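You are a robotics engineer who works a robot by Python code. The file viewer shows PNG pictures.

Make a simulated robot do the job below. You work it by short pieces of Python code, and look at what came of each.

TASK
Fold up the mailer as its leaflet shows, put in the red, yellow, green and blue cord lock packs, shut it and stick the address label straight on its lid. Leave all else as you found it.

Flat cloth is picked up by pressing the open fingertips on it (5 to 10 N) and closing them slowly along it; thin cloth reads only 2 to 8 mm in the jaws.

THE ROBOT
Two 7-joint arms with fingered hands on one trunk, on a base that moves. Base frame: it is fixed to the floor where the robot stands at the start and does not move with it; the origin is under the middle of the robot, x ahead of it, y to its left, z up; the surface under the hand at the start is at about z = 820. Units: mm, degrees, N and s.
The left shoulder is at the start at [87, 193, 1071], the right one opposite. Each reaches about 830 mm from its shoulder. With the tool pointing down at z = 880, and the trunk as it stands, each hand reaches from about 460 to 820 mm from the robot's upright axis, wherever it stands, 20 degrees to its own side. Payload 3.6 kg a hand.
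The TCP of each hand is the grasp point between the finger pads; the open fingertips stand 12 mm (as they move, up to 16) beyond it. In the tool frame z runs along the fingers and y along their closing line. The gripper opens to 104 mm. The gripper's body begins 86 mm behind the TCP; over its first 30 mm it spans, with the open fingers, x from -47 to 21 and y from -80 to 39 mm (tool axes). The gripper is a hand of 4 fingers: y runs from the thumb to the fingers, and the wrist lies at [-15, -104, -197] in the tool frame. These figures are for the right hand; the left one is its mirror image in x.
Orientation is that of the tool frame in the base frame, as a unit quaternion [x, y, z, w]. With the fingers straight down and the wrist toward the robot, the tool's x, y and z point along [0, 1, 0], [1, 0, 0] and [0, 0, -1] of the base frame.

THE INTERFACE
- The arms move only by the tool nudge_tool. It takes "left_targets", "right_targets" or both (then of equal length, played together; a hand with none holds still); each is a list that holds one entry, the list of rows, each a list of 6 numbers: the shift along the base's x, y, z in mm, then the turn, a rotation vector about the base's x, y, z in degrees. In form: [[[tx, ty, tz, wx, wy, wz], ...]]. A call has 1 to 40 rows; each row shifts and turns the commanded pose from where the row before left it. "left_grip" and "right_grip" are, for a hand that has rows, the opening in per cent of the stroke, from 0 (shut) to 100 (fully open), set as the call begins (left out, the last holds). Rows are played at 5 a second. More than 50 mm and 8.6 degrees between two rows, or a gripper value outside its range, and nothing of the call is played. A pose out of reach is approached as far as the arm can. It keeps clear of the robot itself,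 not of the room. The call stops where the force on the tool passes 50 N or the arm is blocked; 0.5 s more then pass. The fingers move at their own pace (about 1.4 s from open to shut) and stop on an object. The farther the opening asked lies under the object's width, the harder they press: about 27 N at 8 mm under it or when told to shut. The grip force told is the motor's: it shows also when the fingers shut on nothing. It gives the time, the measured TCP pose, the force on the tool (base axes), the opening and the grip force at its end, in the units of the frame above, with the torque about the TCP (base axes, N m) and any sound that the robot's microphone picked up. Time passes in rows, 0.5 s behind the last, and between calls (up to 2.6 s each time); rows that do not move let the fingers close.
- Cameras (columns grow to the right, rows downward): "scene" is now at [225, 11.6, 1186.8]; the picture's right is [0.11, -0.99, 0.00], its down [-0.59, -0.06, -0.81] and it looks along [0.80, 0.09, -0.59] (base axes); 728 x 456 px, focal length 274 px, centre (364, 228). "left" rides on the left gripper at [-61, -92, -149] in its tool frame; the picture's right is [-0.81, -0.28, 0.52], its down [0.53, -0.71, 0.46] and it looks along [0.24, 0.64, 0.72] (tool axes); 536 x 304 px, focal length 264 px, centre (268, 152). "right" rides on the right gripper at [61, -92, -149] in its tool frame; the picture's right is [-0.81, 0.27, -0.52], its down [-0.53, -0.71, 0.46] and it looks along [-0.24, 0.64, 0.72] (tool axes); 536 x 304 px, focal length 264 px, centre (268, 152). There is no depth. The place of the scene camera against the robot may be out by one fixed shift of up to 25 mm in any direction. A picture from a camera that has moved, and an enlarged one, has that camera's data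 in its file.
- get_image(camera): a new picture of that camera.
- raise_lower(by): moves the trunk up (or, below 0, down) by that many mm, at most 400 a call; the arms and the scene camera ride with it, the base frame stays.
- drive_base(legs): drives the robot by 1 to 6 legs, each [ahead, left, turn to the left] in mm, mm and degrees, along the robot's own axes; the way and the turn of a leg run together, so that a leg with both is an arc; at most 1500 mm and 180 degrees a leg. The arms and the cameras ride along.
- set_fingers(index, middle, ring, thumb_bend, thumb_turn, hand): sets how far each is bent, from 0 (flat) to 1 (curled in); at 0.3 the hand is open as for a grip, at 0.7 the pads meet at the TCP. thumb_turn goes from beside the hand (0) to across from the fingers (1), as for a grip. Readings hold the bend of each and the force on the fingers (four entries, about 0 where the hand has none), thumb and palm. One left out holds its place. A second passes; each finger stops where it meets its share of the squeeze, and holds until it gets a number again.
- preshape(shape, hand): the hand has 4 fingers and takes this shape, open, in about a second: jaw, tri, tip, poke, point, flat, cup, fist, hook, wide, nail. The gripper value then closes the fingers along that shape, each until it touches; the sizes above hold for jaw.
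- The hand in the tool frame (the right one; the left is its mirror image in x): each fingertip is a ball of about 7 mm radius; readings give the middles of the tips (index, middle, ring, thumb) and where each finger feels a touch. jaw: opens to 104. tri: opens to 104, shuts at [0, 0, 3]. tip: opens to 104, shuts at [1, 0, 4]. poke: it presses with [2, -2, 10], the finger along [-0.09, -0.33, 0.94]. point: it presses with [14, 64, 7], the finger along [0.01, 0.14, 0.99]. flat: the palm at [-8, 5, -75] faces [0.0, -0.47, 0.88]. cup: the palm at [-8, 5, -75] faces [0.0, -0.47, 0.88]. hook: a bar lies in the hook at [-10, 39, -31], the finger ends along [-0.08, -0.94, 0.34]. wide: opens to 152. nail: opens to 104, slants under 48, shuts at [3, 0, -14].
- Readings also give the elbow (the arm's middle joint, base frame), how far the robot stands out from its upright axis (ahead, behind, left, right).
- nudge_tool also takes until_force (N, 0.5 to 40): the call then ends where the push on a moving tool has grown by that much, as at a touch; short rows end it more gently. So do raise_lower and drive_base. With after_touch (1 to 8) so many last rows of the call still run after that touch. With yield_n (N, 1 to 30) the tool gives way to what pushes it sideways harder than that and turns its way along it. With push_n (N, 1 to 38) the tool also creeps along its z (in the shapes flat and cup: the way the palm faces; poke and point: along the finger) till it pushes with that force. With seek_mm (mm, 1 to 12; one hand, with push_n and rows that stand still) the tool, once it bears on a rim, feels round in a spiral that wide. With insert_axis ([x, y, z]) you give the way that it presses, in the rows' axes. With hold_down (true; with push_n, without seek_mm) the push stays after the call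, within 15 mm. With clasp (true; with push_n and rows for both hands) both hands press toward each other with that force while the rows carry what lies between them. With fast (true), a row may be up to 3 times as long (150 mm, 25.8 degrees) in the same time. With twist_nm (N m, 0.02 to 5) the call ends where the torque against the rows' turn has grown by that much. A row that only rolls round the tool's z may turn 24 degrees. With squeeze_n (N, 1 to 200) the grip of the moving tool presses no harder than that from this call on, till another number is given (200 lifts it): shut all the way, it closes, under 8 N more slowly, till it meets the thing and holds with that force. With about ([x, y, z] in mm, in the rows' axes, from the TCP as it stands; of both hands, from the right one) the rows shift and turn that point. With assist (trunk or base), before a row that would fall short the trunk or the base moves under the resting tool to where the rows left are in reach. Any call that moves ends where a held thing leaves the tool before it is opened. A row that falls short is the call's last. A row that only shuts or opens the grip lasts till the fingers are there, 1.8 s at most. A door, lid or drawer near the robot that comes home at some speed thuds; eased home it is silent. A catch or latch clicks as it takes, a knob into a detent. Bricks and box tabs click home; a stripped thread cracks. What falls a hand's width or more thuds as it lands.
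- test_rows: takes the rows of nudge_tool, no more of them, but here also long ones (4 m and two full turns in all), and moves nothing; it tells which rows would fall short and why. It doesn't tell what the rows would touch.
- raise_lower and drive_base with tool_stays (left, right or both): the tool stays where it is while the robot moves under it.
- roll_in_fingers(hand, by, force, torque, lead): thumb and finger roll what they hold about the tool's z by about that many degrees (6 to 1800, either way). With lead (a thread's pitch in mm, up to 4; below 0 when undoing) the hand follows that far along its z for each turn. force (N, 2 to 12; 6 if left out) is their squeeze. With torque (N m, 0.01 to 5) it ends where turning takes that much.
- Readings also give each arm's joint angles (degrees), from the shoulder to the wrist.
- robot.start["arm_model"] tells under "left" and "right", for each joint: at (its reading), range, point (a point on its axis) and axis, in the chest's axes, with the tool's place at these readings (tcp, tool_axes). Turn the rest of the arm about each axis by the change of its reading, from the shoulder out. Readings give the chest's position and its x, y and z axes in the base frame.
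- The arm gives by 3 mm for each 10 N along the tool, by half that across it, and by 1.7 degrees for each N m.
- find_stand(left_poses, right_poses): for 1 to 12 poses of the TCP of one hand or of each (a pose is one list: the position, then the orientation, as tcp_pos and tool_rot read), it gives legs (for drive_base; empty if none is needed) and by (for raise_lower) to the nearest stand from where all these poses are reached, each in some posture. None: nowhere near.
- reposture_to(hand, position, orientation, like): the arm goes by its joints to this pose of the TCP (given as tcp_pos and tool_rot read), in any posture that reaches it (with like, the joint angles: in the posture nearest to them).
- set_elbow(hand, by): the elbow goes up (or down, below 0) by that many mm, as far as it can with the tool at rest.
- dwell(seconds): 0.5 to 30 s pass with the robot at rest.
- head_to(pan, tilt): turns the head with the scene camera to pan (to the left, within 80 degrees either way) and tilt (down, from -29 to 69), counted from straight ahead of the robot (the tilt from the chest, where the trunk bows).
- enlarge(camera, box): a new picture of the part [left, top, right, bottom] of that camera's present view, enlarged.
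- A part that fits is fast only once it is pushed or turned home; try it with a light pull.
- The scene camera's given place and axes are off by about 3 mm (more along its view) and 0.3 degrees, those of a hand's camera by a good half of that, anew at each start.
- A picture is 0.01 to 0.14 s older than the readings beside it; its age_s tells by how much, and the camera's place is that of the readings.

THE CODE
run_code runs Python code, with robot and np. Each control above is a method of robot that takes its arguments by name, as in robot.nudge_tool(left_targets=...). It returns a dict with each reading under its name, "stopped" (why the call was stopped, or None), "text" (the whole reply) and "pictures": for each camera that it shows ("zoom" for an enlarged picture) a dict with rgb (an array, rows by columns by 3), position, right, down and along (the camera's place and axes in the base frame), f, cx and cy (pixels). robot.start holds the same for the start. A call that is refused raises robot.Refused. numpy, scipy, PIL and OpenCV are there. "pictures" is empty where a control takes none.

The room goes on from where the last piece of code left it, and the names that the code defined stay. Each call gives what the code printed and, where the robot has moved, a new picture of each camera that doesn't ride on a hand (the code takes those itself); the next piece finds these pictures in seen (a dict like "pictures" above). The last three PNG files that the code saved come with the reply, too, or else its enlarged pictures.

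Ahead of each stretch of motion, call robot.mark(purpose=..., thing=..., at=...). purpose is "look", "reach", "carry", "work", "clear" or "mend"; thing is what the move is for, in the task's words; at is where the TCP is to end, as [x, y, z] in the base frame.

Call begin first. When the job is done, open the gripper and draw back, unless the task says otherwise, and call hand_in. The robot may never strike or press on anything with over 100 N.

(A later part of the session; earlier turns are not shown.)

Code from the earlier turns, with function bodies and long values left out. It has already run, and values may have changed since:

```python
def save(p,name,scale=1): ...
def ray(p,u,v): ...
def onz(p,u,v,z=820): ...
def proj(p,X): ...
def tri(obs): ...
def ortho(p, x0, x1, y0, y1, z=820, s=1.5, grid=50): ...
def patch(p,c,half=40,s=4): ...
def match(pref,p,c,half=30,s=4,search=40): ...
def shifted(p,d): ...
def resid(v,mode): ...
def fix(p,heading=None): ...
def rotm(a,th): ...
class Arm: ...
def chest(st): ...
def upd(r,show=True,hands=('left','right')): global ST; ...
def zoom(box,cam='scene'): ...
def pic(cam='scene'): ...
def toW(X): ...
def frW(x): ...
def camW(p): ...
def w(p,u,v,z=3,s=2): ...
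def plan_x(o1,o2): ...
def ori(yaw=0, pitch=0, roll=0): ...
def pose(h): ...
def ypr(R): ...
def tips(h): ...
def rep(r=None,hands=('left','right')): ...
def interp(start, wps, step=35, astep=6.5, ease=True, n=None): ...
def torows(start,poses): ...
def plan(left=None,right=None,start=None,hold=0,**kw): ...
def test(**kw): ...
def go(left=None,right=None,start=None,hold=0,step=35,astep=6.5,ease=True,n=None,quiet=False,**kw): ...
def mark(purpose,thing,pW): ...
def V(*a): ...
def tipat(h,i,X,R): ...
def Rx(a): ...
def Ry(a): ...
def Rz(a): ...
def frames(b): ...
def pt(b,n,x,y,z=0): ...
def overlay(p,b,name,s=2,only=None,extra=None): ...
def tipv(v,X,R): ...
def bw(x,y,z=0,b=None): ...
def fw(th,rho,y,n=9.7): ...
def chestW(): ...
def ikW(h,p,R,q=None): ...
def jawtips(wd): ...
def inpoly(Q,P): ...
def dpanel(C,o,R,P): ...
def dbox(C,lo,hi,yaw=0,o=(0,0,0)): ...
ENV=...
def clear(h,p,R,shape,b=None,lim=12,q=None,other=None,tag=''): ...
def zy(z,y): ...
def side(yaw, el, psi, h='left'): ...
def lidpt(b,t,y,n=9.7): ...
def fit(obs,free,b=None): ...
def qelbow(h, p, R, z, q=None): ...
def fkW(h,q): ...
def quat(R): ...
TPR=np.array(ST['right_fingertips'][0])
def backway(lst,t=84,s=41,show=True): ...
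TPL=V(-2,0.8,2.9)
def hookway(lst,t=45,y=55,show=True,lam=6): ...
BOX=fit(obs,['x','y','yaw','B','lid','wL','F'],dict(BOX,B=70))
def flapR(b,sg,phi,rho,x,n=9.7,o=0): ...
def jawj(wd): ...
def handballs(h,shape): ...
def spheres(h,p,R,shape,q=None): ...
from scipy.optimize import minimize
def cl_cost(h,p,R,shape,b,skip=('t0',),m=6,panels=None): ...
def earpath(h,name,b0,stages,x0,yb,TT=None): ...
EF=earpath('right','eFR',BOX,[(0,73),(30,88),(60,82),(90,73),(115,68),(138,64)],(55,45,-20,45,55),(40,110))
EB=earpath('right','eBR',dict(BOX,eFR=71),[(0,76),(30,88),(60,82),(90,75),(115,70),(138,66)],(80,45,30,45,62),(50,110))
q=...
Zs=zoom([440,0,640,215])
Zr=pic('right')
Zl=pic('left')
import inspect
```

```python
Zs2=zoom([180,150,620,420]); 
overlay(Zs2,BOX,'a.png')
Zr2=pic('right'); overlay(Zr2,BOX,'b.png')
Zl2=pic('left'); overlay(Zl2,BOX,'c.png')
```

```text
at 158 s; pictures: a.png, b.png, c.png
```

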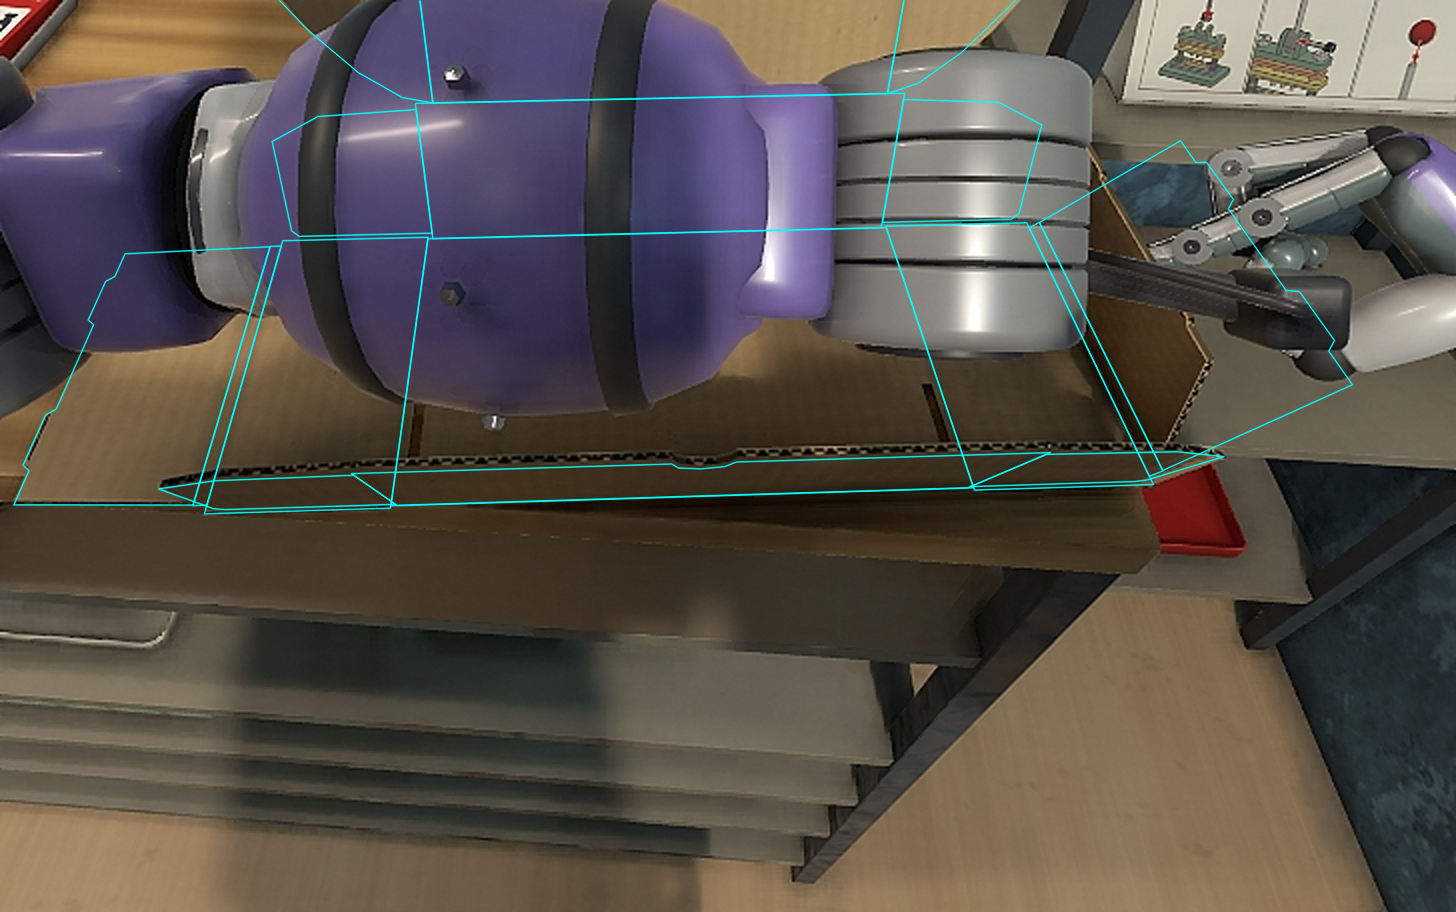

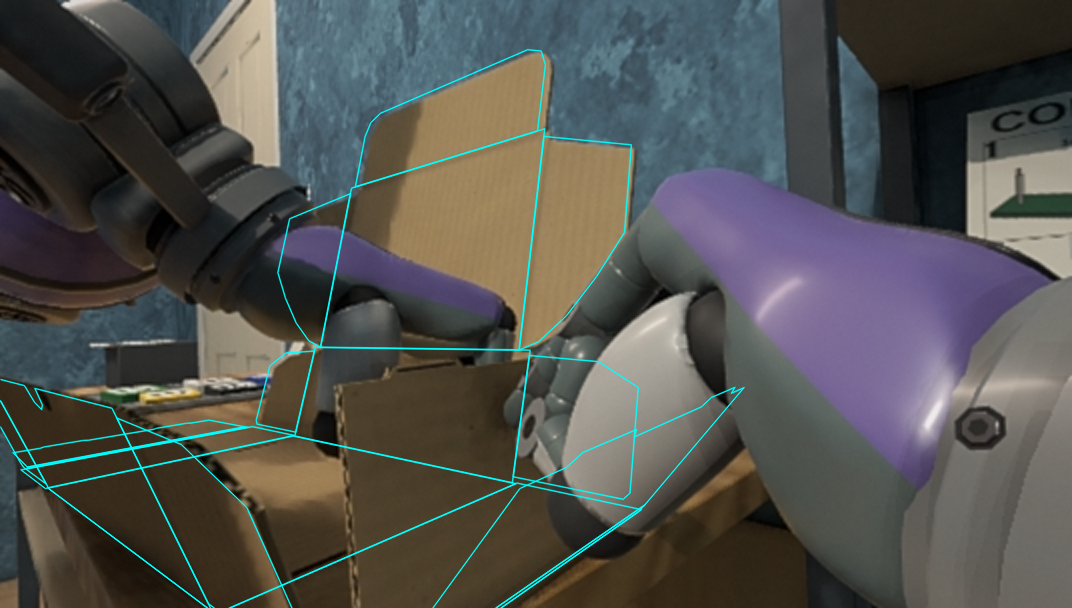

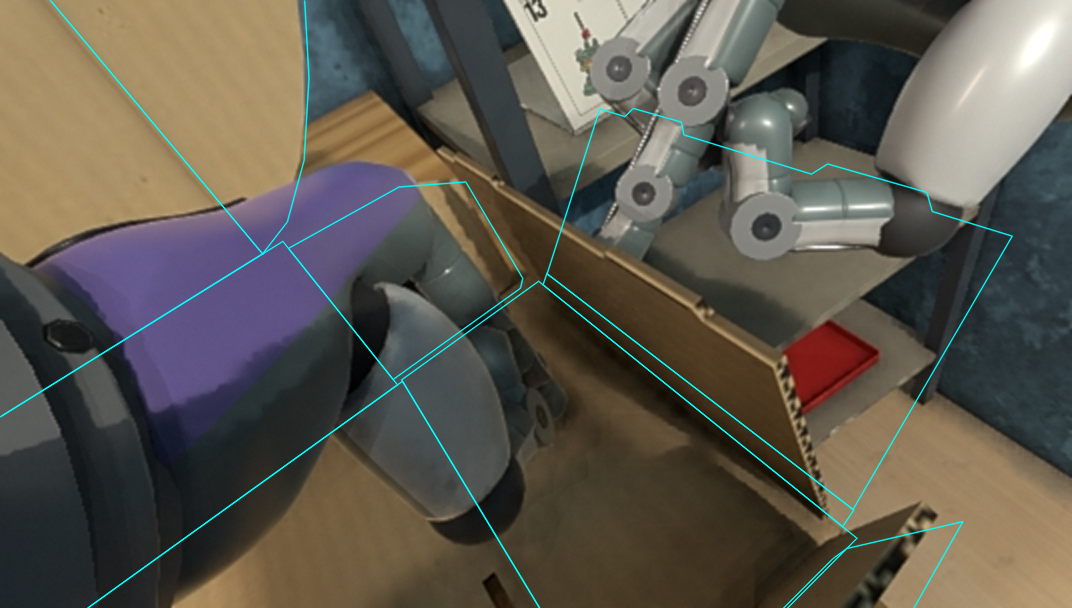

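```python
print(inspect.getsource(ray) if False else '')
for a,b in [((Zr2,780/2,2/2),(Zl2,425/2,2/2)),((Zr2,788/2,170/2),(Zl2,510/2,200/2)),((Zr2,780/2,2/2),(Zs2,1062/2,2/2)),((Zl2,425/2,2/2),(Zs2,1062/2,2/2)),((Zr2,838/2,2/2),(Zl2,480/2,2/2)),((Zr2,838/2,2/2),(Zs2,1122/2,2/2))]:
    print(np.round(plan_x(a,b)))
save(enl if False else zoom([440,60,640,260]),'a.png',2)
save(robot.enlarge(camera='left',box=[170,0,330,120])['pictures']['zoom'],'b.png',2)
save(robot.enlarge(camera='right',box=[340,0,500,130])['pictures']['zoom'],'c.png',2)
for E in (EF,EB):
    for (p,R),b,x in E: print(np.round(p),np.round(x),b['eFR'],b['eBR'],b['F'],b['B'])
```

```text
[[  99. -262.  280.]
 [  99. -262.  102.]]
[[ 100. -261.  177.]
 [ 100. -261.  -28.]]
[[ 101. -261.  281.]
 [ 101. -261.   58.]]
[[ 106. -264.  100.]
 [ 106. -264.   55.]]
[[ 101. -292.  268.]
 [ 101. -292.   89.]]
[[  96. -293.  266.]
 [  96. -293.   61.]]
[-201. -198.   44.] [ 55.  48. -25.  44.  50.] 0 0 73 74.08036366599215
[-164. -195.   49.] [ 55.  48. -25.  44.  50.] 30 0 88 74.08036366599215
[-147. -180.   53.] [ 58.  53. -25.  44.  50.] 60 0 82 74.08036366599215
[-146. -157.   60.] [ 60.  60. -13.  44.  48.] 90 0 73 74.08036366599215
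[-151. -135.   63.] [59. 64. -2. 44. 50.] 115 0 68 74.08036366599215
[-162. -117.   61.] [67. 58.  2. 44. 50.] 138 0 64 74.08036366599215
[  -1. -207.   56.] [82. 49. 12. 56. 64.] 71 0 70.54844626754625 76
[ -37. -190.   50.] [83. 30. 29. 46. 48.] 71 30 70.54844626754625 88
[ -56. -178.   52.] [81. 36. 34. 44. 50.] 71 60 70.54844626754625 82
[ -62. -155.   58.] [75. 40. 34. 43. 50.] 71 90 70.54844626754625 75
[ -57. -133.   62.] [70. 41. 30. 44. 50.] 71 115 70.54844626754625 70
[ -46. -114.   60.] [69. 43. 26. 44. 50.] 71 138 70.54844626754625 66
at 158 s; pictures: a.png, b.png, c.png
```

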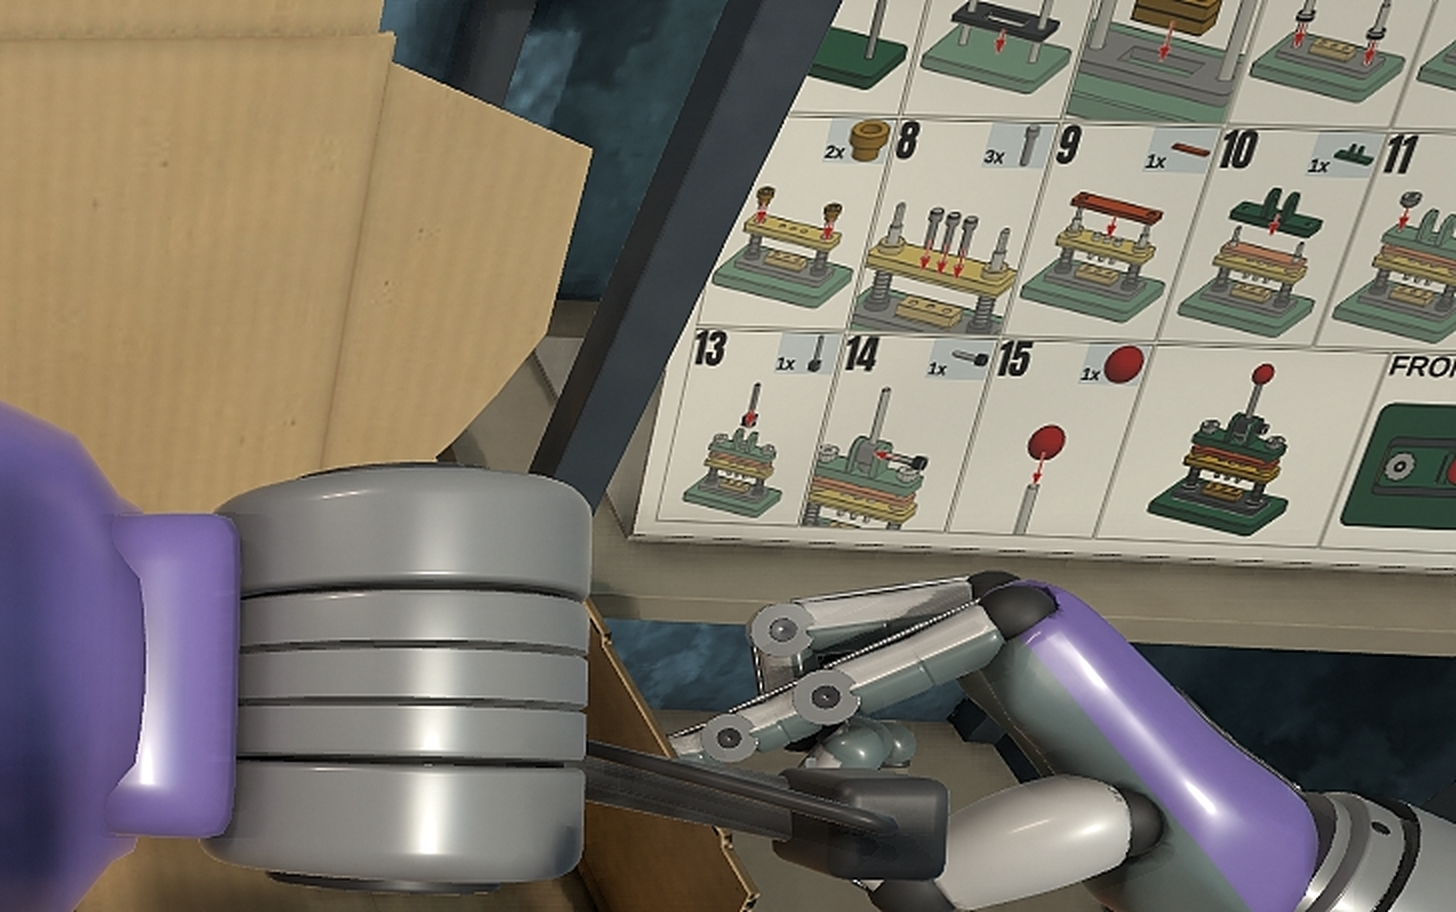

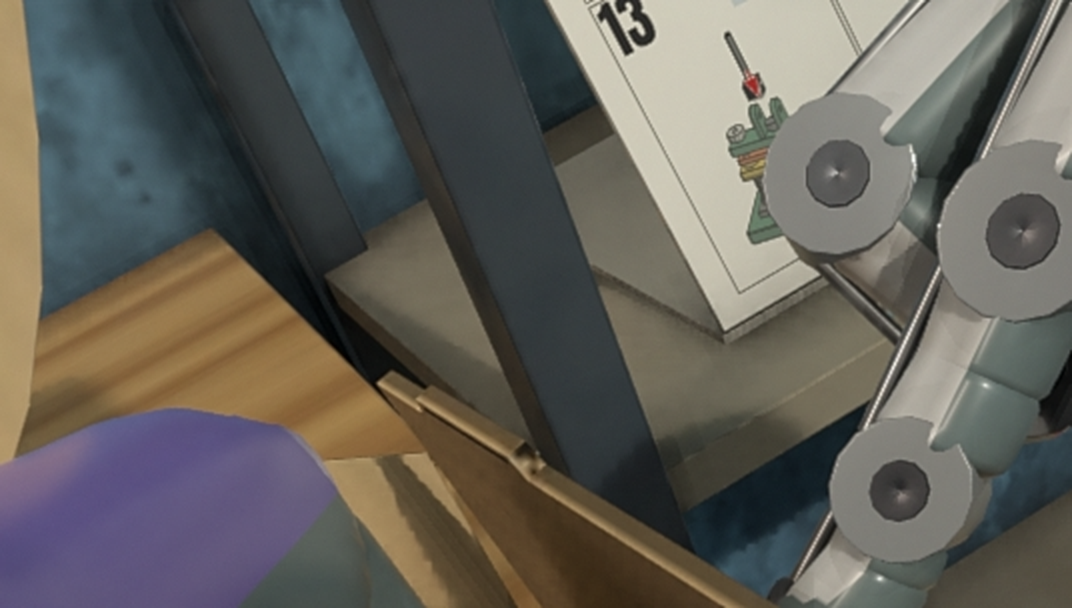

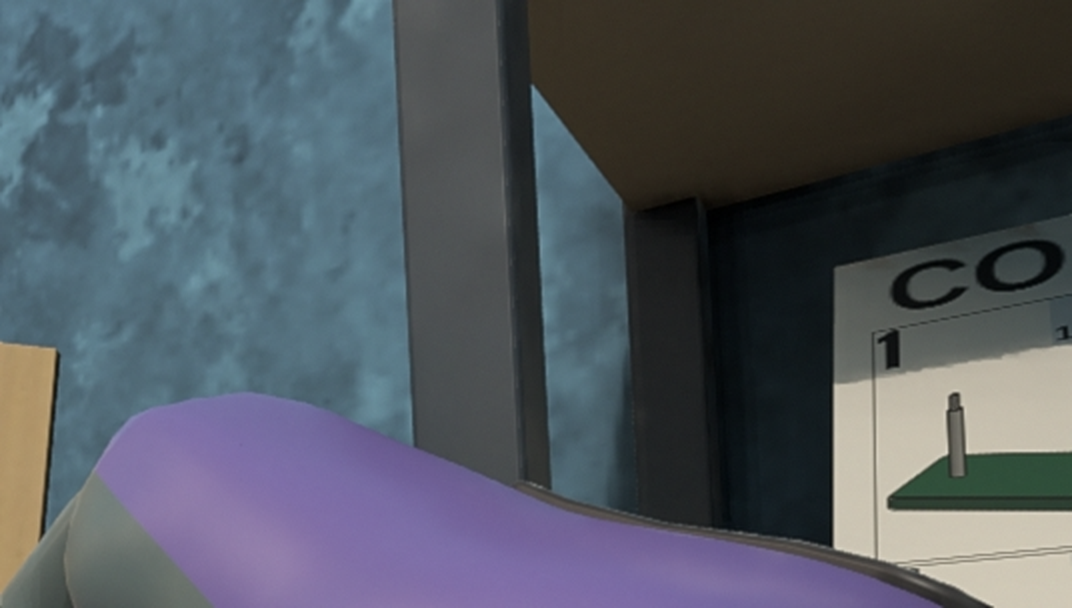

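```python
ENV['post']=((0,-36,-800),(35,0,340),-4.35,(90,-259,0)); ENV['rack']=((0,-700,-800),(330,-30,340),-4.35,(90,-259,0))
RL=ori(-75,15,0)
pL=tipv(TPL,bw(0,15,8.4),RL); print(pL)
for RLx in (ori(-75,15,0),ori(-65,15,0),ori(-60,10,0),ori(-75,5,0)):
    clear('left',*tipv(TPL,bw(0,15,8.4),RLx),'poke',BOX,lim=25)
oth=spheres('left',*pL,'poke')
q=None
for E in (EF,EB):
    for (p,R),b,x in E: q=clear('right',p,R,'poke',b,lim=20,q=q,other=oth)
print(TPR,TPL)
```

```text
(array([-104.8,   -7.5,   11. ]), array([[ 1. ,  0.2,  0.1],
       [ 0.3, -0.9, -0.2],
       [-0. ,  0.3, -1. ]]))
 l p [-105, -8, 11] q [132, 42, -114, 116, 88, -19, -2]  t0/base:-2 t0/table:1 f0/base:15 th/base:18 f0/table:18 th/table:21
 l p [-105, -7, 11] q [122, 45, -103, 122, 59, -29, 28]  t0/base:-2 t0/table:1 f0/base:15 th/base:18 f0/table:18 th/table:21
 l p [-105, -7, 11] q [119, 42, -97, 123, 57, -41, 34]  t0/base:-2 t0/table:1 f0/base:15 f0/table:17 th/base:21 th/table:23
 l p [-105, -8, 11] q [124, 39, -99, 114, 85, -39, 1]  t0/base:-1 t0/table:1 f0/base:14 f0/table:17 th/base:23
 r p [-201, -198, 44] q [3, 28, 35, 134, 114, -61, -87]  t0/eFR:0 f0/eFR:6 f1/eFR:9 t1/eFR:17 f2/eFR:20
 r p [-164, -195, 49] q [10, 33, 29, 131, 110, -57, -82]  t0/eFR:0 f0/eFR:8 f1/eFR:16
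 r p [-147, -180, 53] q [17, 33, 24, 124, 115, -60, -87]  t0/eFR:0 f0/eFR:6 th/iR:12 f1/eFR:16
 r p [-146, -157, 60] q [21, 31, 19, 120, 122, -61, -83]  t0/eFR:0 f0/eFR:5 flange/iR:6
 r p [-151, -135, 63] q [19, 28, 16, 122, 123, -56, -75]  t0/eFR:0 f0/eFR:5 flange/iR:6 th/eFR:13 t3/eFR:18 palm/iR:19
 r p [-162, -117, 61] q [23, 36, 11, 122, 122, -57, -67]  t0/eFR:0 th/eFR:6 f0/eFR:6 flange/iR:6 t3/eFR:12 th/F:13
 r p [-1, -207, 56] q [80, 37, -17, 53, 124, -94, -72]  t0/eBR:0 f0/eBR:5 th/iR:6 th/eBR:16
 r p [-37, -190, 50] q [85, 39, -28, 60, 118, -99, -50]  t0/eBR:0 f0/eBR:5 th/iR:6 palm/wR:11 f0/wR:12 th/eBR:13 f1/wR:18 wrist/rack:18 t3/eBR:19
 r p [-56, -178, 52] q [76, 42, -23, 70, 123, -91, -44]  t0/eBR:0 f0/eBR:6 f1/wR:7 th/iR:9 palm/wR:11 f0/wR:11 f1/eBR:20 flange/iR:20
 r p [-62, -155, 58] q [67, 44, -19, 83, 124, -78, -38]  t0/eBR:0 f0/eBR:5 flange/iR:6 f2/wR:7 f1/wR:11 palm/wR:11 f1/eBR:13 f2/eBR:20
 r p [-57, -133, 62] q [62, 45, -18, 91, 121, -68, -37]  t0/eBR:0 f0/eBR:6 palm/wR:6 flange/iR:7 f2/wR:7 f1/eBR:11 f2/eBR:13 f2/B:15 f2/lid:17 f1/wR:20
 r p [-46, -114, 60] q [62, 43, -18, 93, 118, -63, -39]  t0/eBR:0 f2/lid:6 f2/wR:6 f0/eBR:7 f2/eBR:8 flange/iR:8 palm/wR:8 f1/eBR:9 f2/B:12 arm/iR:17 t1/eBR:18 t2/eBR:18 f1/lid:19
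[1.9 0.5 2.9] [-2.   0.8  2.9]
at 158 s; pictures: none, as the robot has not moved
```

```python
p0,R0=pose('right')
def flap2(b,sg,phi,rho,x,n=9.7,o=0,fs=.9):
    n_='L' if sg>0 else 'R'; bb=dict(b); bb.update({'o'+n_:o,'s'+n_:phi*fs,'i'+n_:phi*(1-fs)}); return pt(bb,'i'+n_,x,sg*rho,-n),bb
print(p0+R0@TPR, flap2(BOX,-1,103,55,-2)[0])
W1=[]
for phi,x,R in((82,-8,side(73,27,34,'right')),(62,-22,side(70,30,30,'right')),(44,-45,side(66,32,27,'right'))):
    X,bb=flap2(BOX,-1,phi,58,x,11); W1.append(tipv(TPR,X,R)); clear('right',*W1[-1],'poke',bb,lim=15)
print(ypr(side(66,32,27,'right')),ypr(EF[0][0][1]))
W2=[(V(-190,-268,50),ori(55,50,-25)),(V(-209,-235,48),ori(55,48,-25)),(EF[0][0][0]+V(-5,0,0),EF[0][0][1])]
for a in W2: clear('right',*a,'poke',BOX,lim=15)
test(right=W1+W2+[e[0] for e in EF[1:]])
```

```text
[-107.6 -220.4   64.5] [-103.4 -218.3   64.2]
 r p [-109, -246, 64] q [25, 42, 20, 103, 132, -59, -47]  t0/iR:1 f0/iR:9
 r p [-122, -266, 54] q [21, 42, 24, 103, 131, -62, -52]  t0/iR:2 f0/iR:3
 r p [-145, -280, 39] q [15, 40, 29, 105, 131, -63, -56]  f0/iR:-4 t0/iR:-1 f1/iR:14
[50.9 55.  22.6] [ 54.8  48.2 -25.4]
 r p [-190, -268, 50] q [9, 31, 42, 120, 122, -72, -90]  t0/iR:11
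 r p [-209, -235, 48] q [3, 28, 42, 129, 119, -67, -88]  t0/eFR:13
 r p [-206, -198, 44] q [2, 27, 36, 134, 114, -61, -87]  t0/eFR:3 f0/eFR:8 f1/eFR:11
every row is in reach
right fingertips at the last pose, as now bent (base frame): [[243.0, -677.0, 878.0], [230.0, -721.0, 903.0], [239.0, -737.0, 903.0], [220.0, -708.0, 900.0]]
at 158 s; pictures: scene
```

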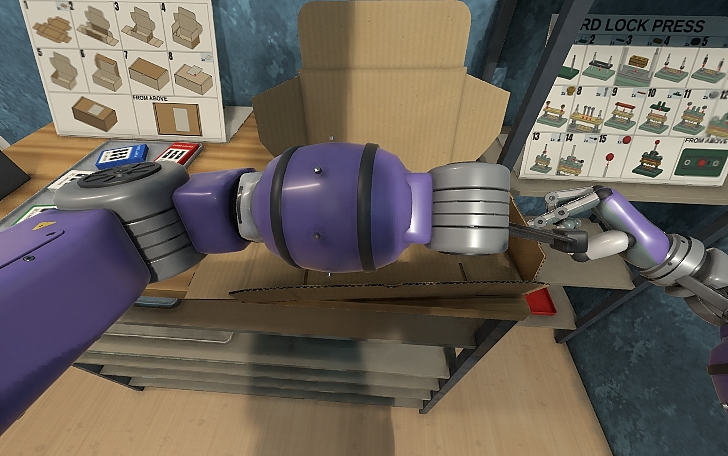

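```python
W1=[]
for phi,x,R in((82,-8,side(73,24,33,'right')),(64,-24,side(70,22,25,'right')),(48,-52,side(66,22,14,'right'))):
    X,bb=flap2(BOX,-1,phi,60,x,11); W1.append(tipv(TPR,X,R)); clear('right',*W1[-1],'poke',bb,lim=15)
W2=[(V(-196,-268,47),ori(56,58,-8)),(V(-210,-238,47),ori(55,50,-22))]
for a in W2: clear('right',*a,'poke',BOX,lim=15)
mark('reach','mailer front right ear',W2[-1][0])
r=go(right=W1+W2,step=22,astep=7)
Zr=pic('right'); overlay(Zr,BOX,'b.png'); Zl=pic('left'); overlay(Zl,BOX,'c.png')
```

```text
r p [-108, -246, 66] q [26, 40, 20, 101, 133, -61, -49]  t0/iR:1 f0/iR:10
 r p [-124, -265, 57] q [25, 36, 24, 97, 136, -69, -59]  t0/iR:2 f0/iR:5
 r p [-152, -279, 44] q [22, 33, 29, 96, 138, -77, -70]  f0/iR:0 t0/iR:1
 r p [-196, -268, 47] q [11, 31, 39, 112, 131, -75, -82]  
 r p [-210, -238, 47] q [4, 28, 42, 127, 121, -69, -87]  
t 161.5 stopped: None {'left_still pressing with': 15, 'left_touch': [[3.1, 4.8, 8.8], None, None, None], "right joints allow a turn about the tool's z of": [60.0, -140.0]}
  right p [-209.9 -237.2   48.1] ypr [ 54.9  50.2 -21.8] F [ 0.7 -0.3  0.6] w 0.0 ff [0.0, 0.0, 0.0, 0.0, 0.0, 0.0] q [7, 26, 42, 127, 119, -72, -85]
     tips [[-210.3, -234.1, 45.1], [-232.7, -267.9, 77.6], [-226.8, -281.8, 85.2], [-241.0, -255.9, 67.9]]
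at 162 s; pictures: scene, b.png, c.png
```

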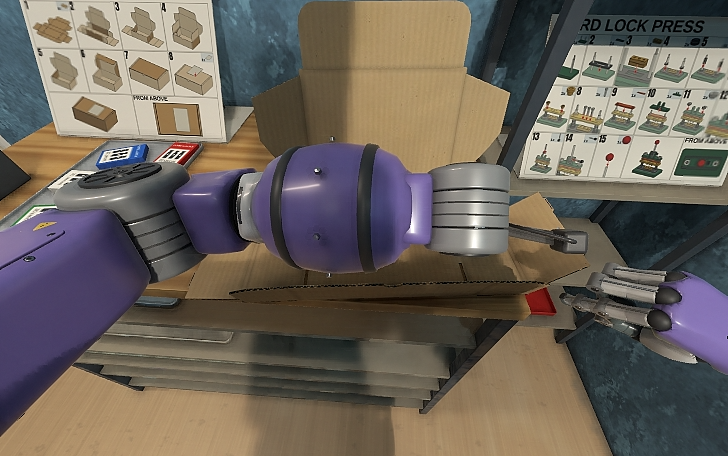

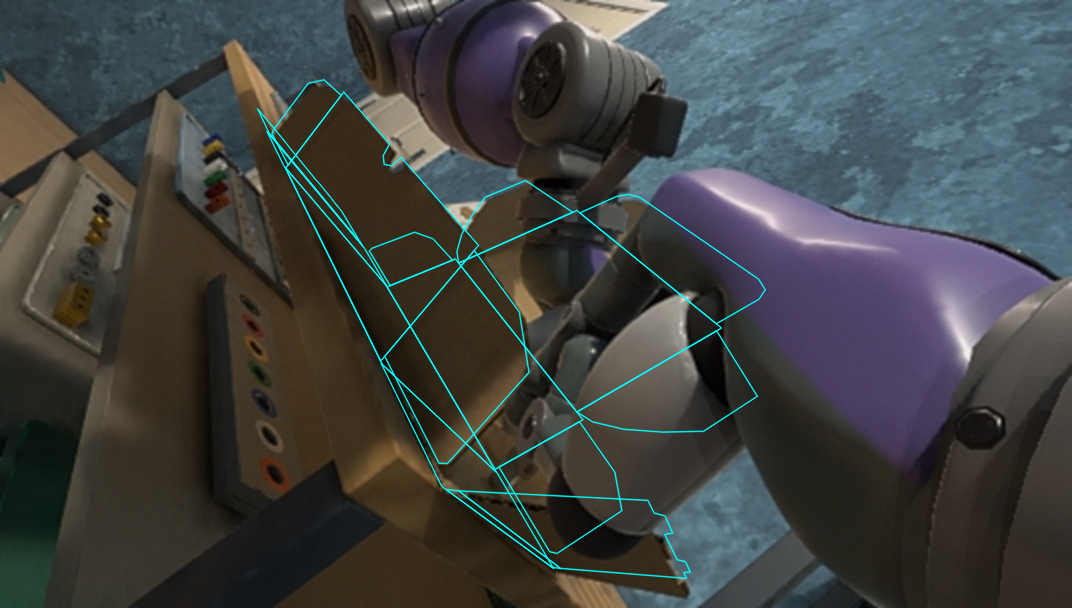

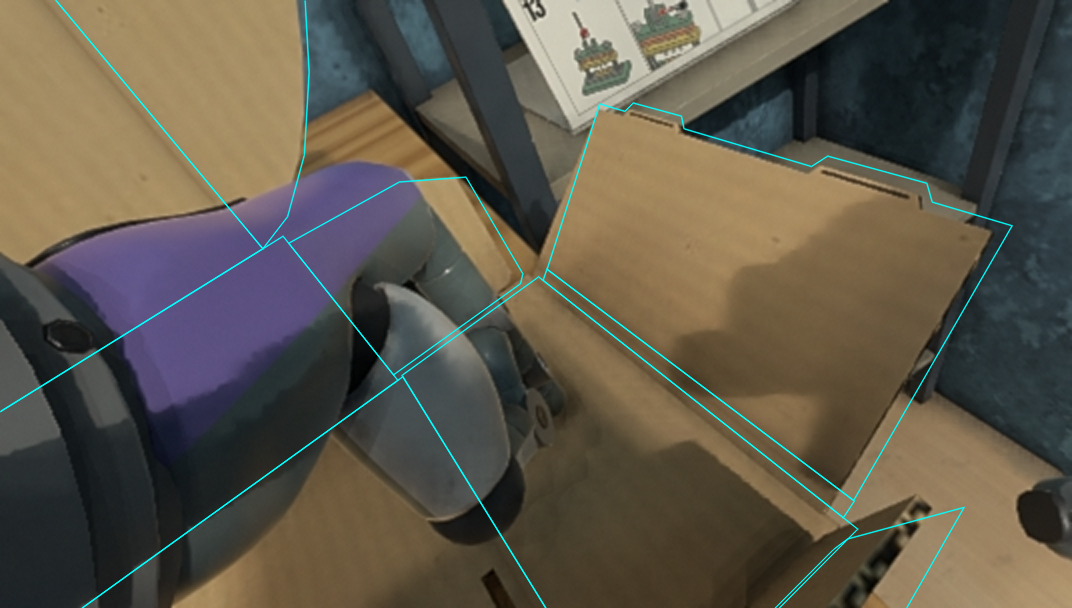

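```python
BOX.update(sR=44,iR=3)
p0,R0=pose('left')
RL=ori(-68,15,0)
WL=[(p0+V(0,12,26),ori(-24,8,-13)),(V(-98,-100,42),ori(-45,12,-7)),(V(-102,-25,36),ori(-64,15,-1)),tipv(TPL,bw(3,15,8.4+13),RL)]
q=None
for a in WL: q=clear('left',*a,'poke',BOX,lim=20,q=q)
test(left=WL)
```

```text
l p [-94, -171, 39] q [111, 8, -84, 107, 37, -76, 82]  
 l p [-98, -100, 42] q [113, 25, -86, 117, 45, -58, 59]  
 l p [-102, -25, 36] q [118, 42, -92, 121, 63, -37, 26]  
 l p [-102, -7, 24] q [118, 45, -95, 120, 70, -33, 15]  t0/base:11 t0/table:14
every row is in reach
left fingertips at the last pose, as now bent (base frame): [[318.0, -583.0, 832.0], [325.0, -564.0, 879.0], [340.0, -555.0, 886.0], [311.0, -569.0, 873.0]]
at 162 s; pictures: scene
```

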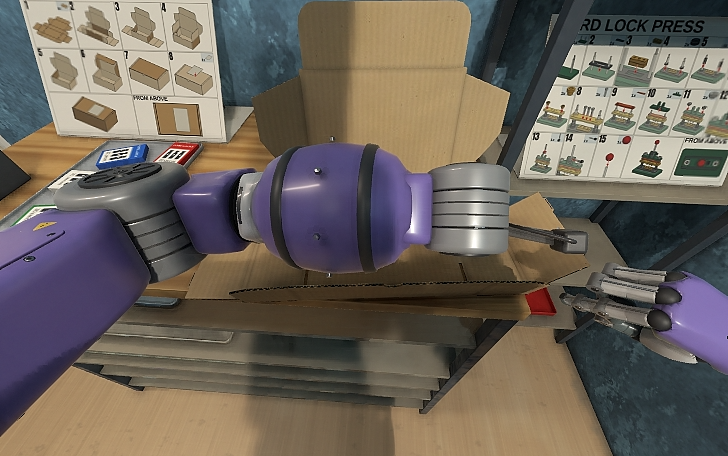

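```python
WL[-1]=tipv(TPL,bw(3,15,8.4+14),RL)
mark('reach','mailer floor',WL[-1][0])
r=go(left=WL,step=35,astep=7)
def hold(h,n=15,rows=4):
    r=upd(robot.nudge_tool(**{h+'_targets':[[[0.]*6]*rows]},push_n=n,hold_down=True)); rep(r,[h]); return r
mark('work','mailer floor',WL[-1][0]+V(0,0,-12))
r=hold('left',15)
Zs=zoom([180,150,620,420]); overlay(Zs,BOX,'a.png')
Zr=pic('right'); overlay(Zr,BOX,'b.png'); Zl=pic('left'); overlay(Zl,BOX,'c.png')
```

```text
t 163.8 stopped: None {"left joints allow a turn about the tool's z of": [0.0, -140.0]}
  left p [-100.4   -6.7   15.2] ypr [-67.8  14.1   0.2] F [0.4 0.2 0.2] w 0.0 ff [0.0, 0.0, 0.1, 0.0, 0.0, 0.0] q [117, 45, -95, 120, 69, -34, 15]
     tips [[-102.8, -6.6, 12.7], [-98.1, 11.4, 59.7], [-85.8, 21.4, 67.2], [-111.2, 3.2, 54.0]]
t 165.1 stopped: None {'left_mean force': [-0.43, 0.76, 11.91], 'left_still pressing with': 15, 'left_touch': [[-4.8, 2.0, 10.4], None, None, None], 'right_mean force': [0.24, 0.31, -0.13], "left joints allow a turn about the tool's z of": [0.0, -140.0]}
  left p [-101.3   -5.9   12.2] ypr [-67.7  14.7   0.1] F [-0.4  0.8 16.8] w 0.0 ff [16.3, 0.1, 0.0, 0.0, 0.0, 0.0] q [116, 45, -95, 119, 68, -33, 15]
     tips [[-103.7, -5.8, 9.7], [-99.2, 12.6, 56.5], [-86.9, 22.7, 63.9], [-112.2, 4.3, 50.9]]
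at 165 s; pictures: scene, a.png, b.png, c.png
```

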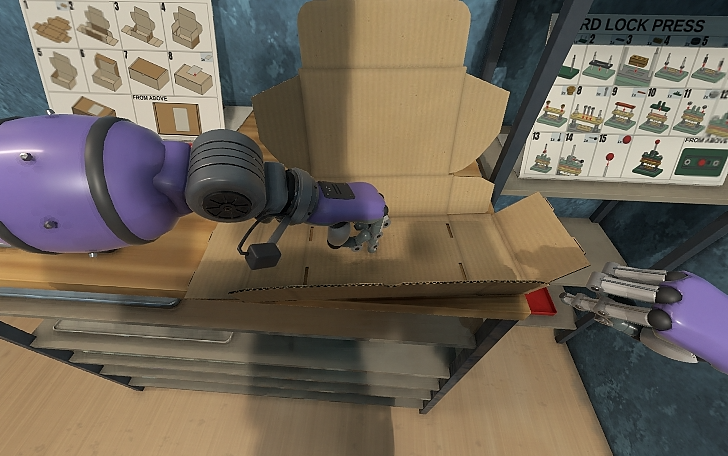

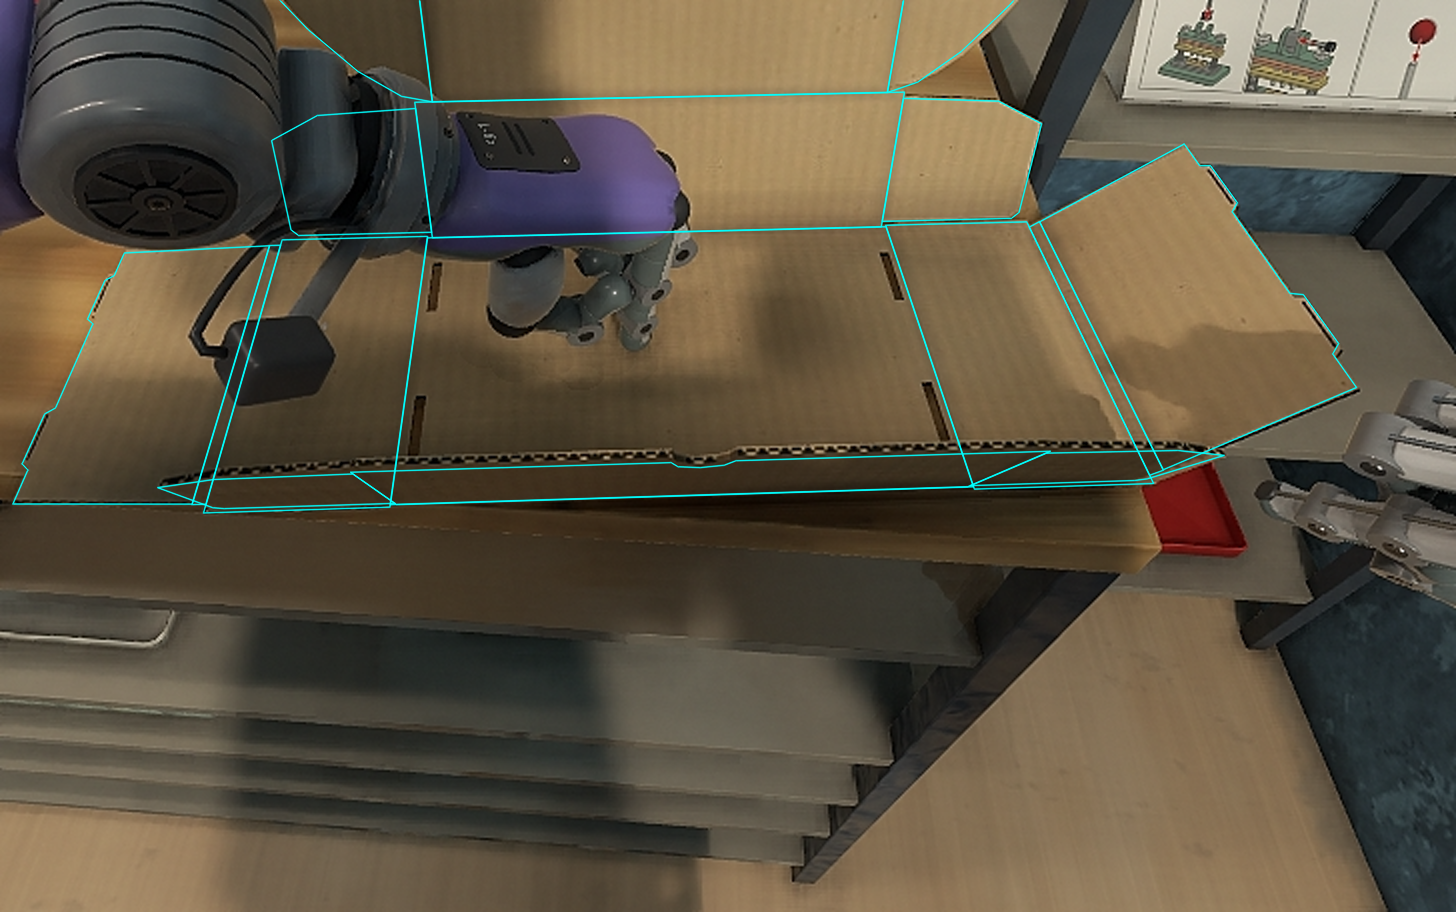

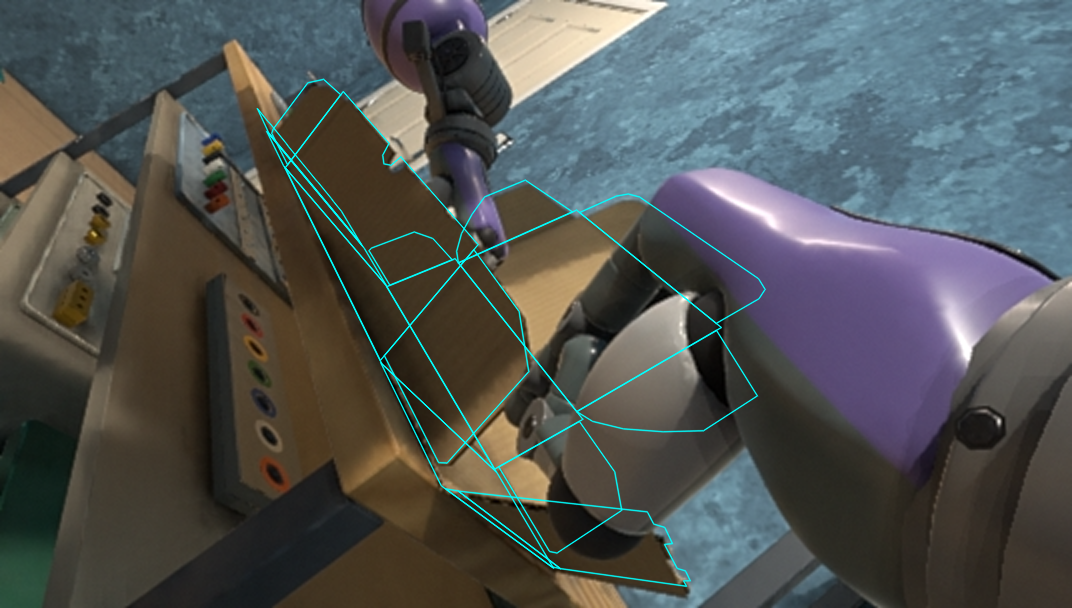

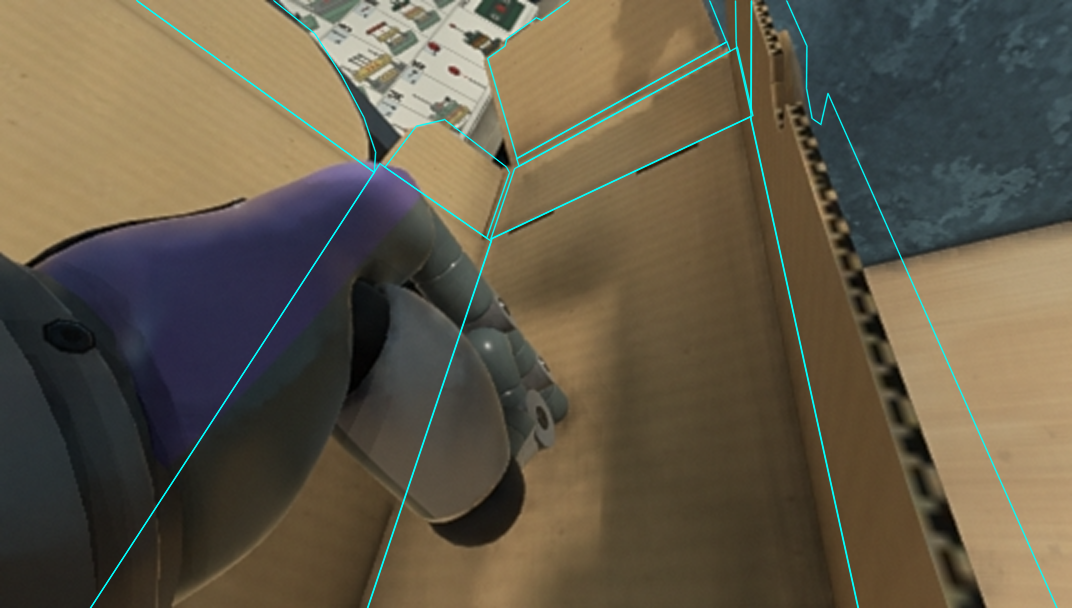

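```python
BOX.update(F=73)
path=[(EF[0][0][0]+V(-4,0,0),EF[0][0][1])]+[e[0] for e in EF[1:4]]
mark('work','mailer front right ear',EF[-1][0][0])
r=go(right=path,step=11,astep=5,ease=False)
Zs=zoom([300,150,620,350]); overlay(Zs,EF[3][1],'a.png')
Zl=pic('left'); overlay(Zl,EF[3][1],'c.png')
print(r['right_touch'] if 'right_touch' in r else None)
```

```text
t 168.2 stopped: None {'left_still pressing with': 15, 'left_touch': [[-4.6, 4.2, 11.0], None, None, None], 'right_touch': [[4.6, 5.8, 11.2], None, None, None], "right joints allow a turn about the tool's z of": [50.0, -150.0]}
  right p [-148.5 -156.4   61.7] ypr [ 60.3  60.2 -13.3] F [-0.4 -0.9 -0.2] w 0.0 ff [1.0, 0.0, 0.0, 0.0, 0.1, 0.0] q [23, 25, 22, 121, 117, -66, -79]
     tips [[-147.5, -150.7, 62.1], [-165.3, -195.7, 84.2], [-157.1, -209.9, 88.4], [-175.6, -183.3, 77.5]]
[[4.6, 5.8, 11.2], None, None, None]
at 169 s; pictures: scene, a.png, c.png
```

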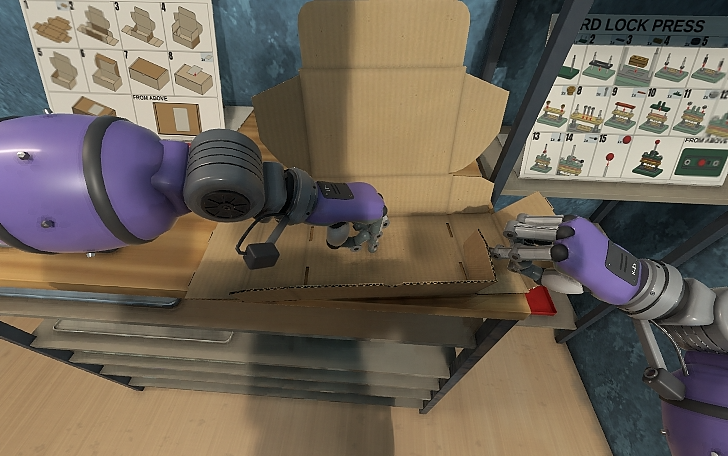

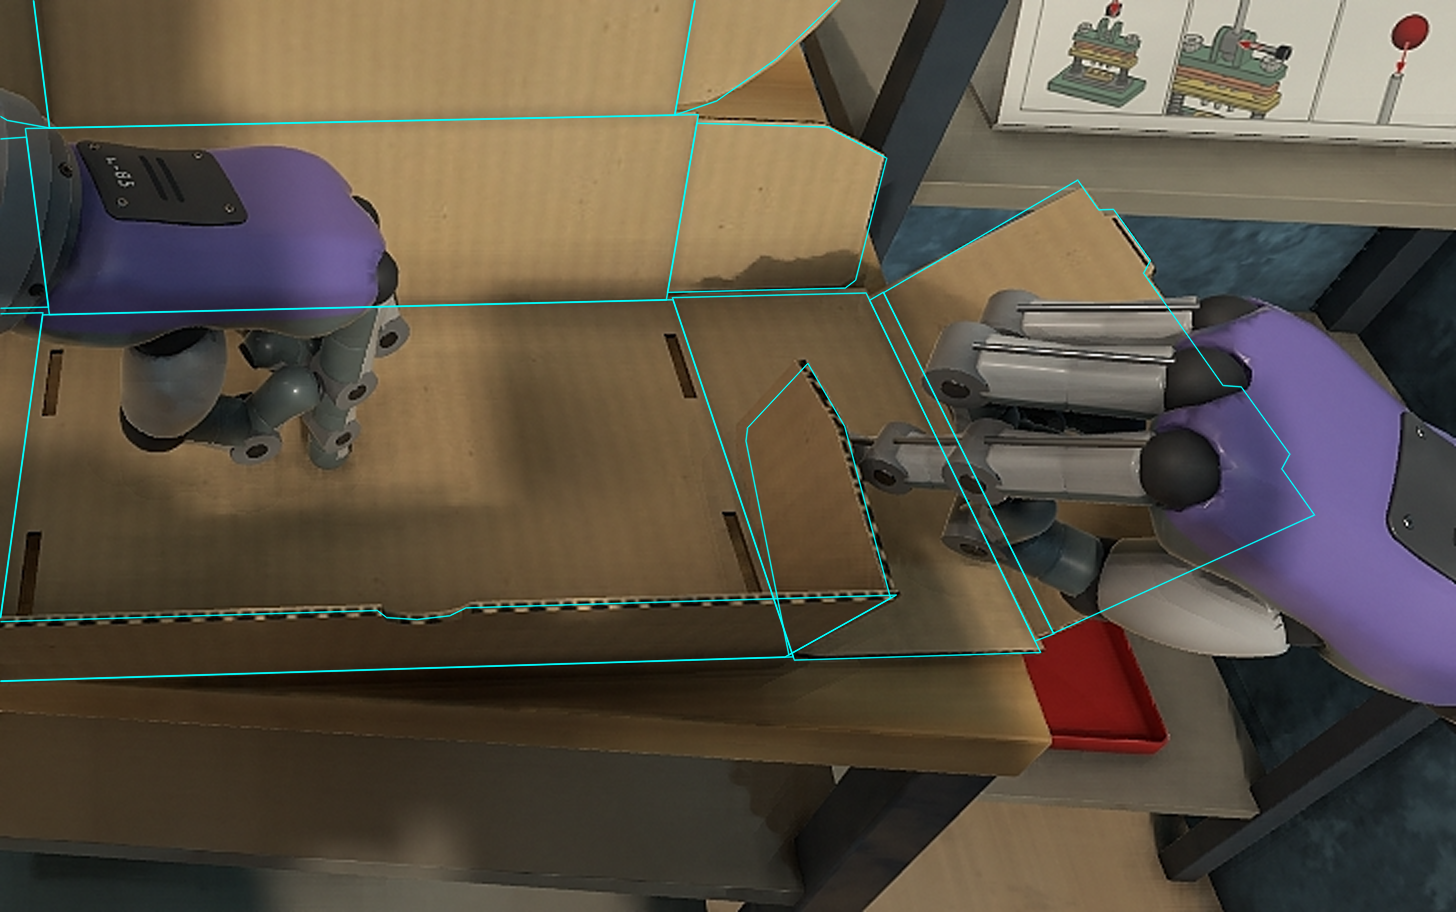

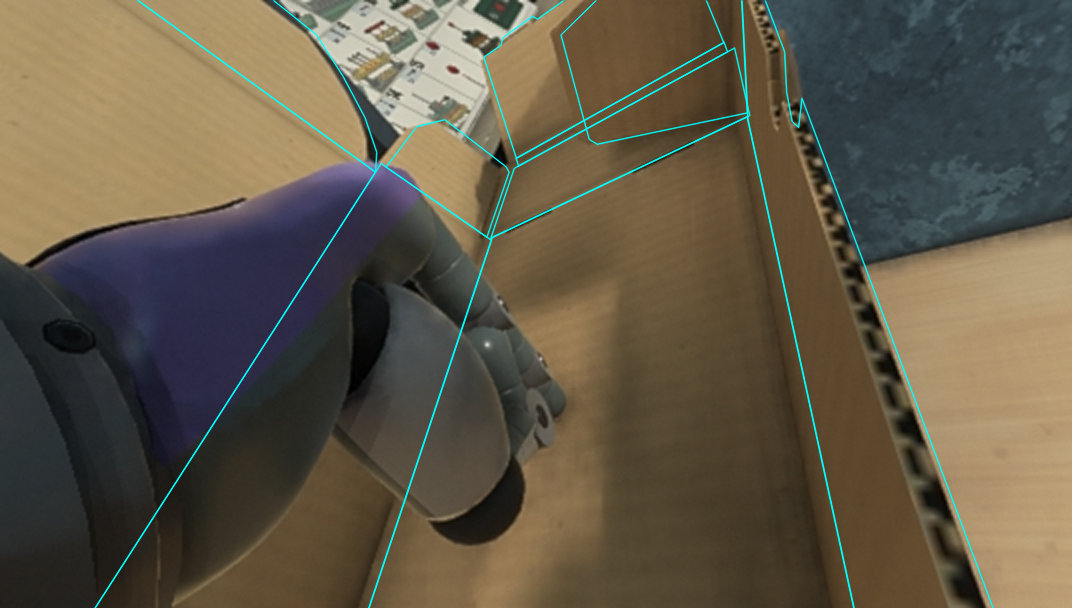

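```python
r=go(right=[e[0] for e in EF[4:]],step=11,astep=5,ease=False)
Zs=zoom([300,150,620,350]); overlay(Zs,EF[5][1],'a.png')
Zl=pic('left'); overlay(Zl,EF[5][1],'c.png')
```

```text
t 170.1 stopped: None {'left_still pressing with': 15, 'left_touch': [[-5.3, 4.5, 11.2], None, None, None], 'right_touch': [[6.6, 3.4, 6.8], None, None, None], "right joints allow a turn about the tool's z of": [60.0, -160.0]}
  right p [-162.3 -118.    59.6] ypr [67.2 57.8  1.7] F [-0.  -1.1  1.1] w 0.0 ff [0.9, 0.0, 0.0, 0.1, 0.1, 0.1] q [24, 29, 14, 122, 116, -64, -63]
     tips [[-162.4, -111.8, 60.9], [-168.6, -160.5, 81.8], [-158.3, -173.8, 82.6], [-181.6, -149.1, 79.1]]
at 170 s; pictures: scene, a.png, c.png
```

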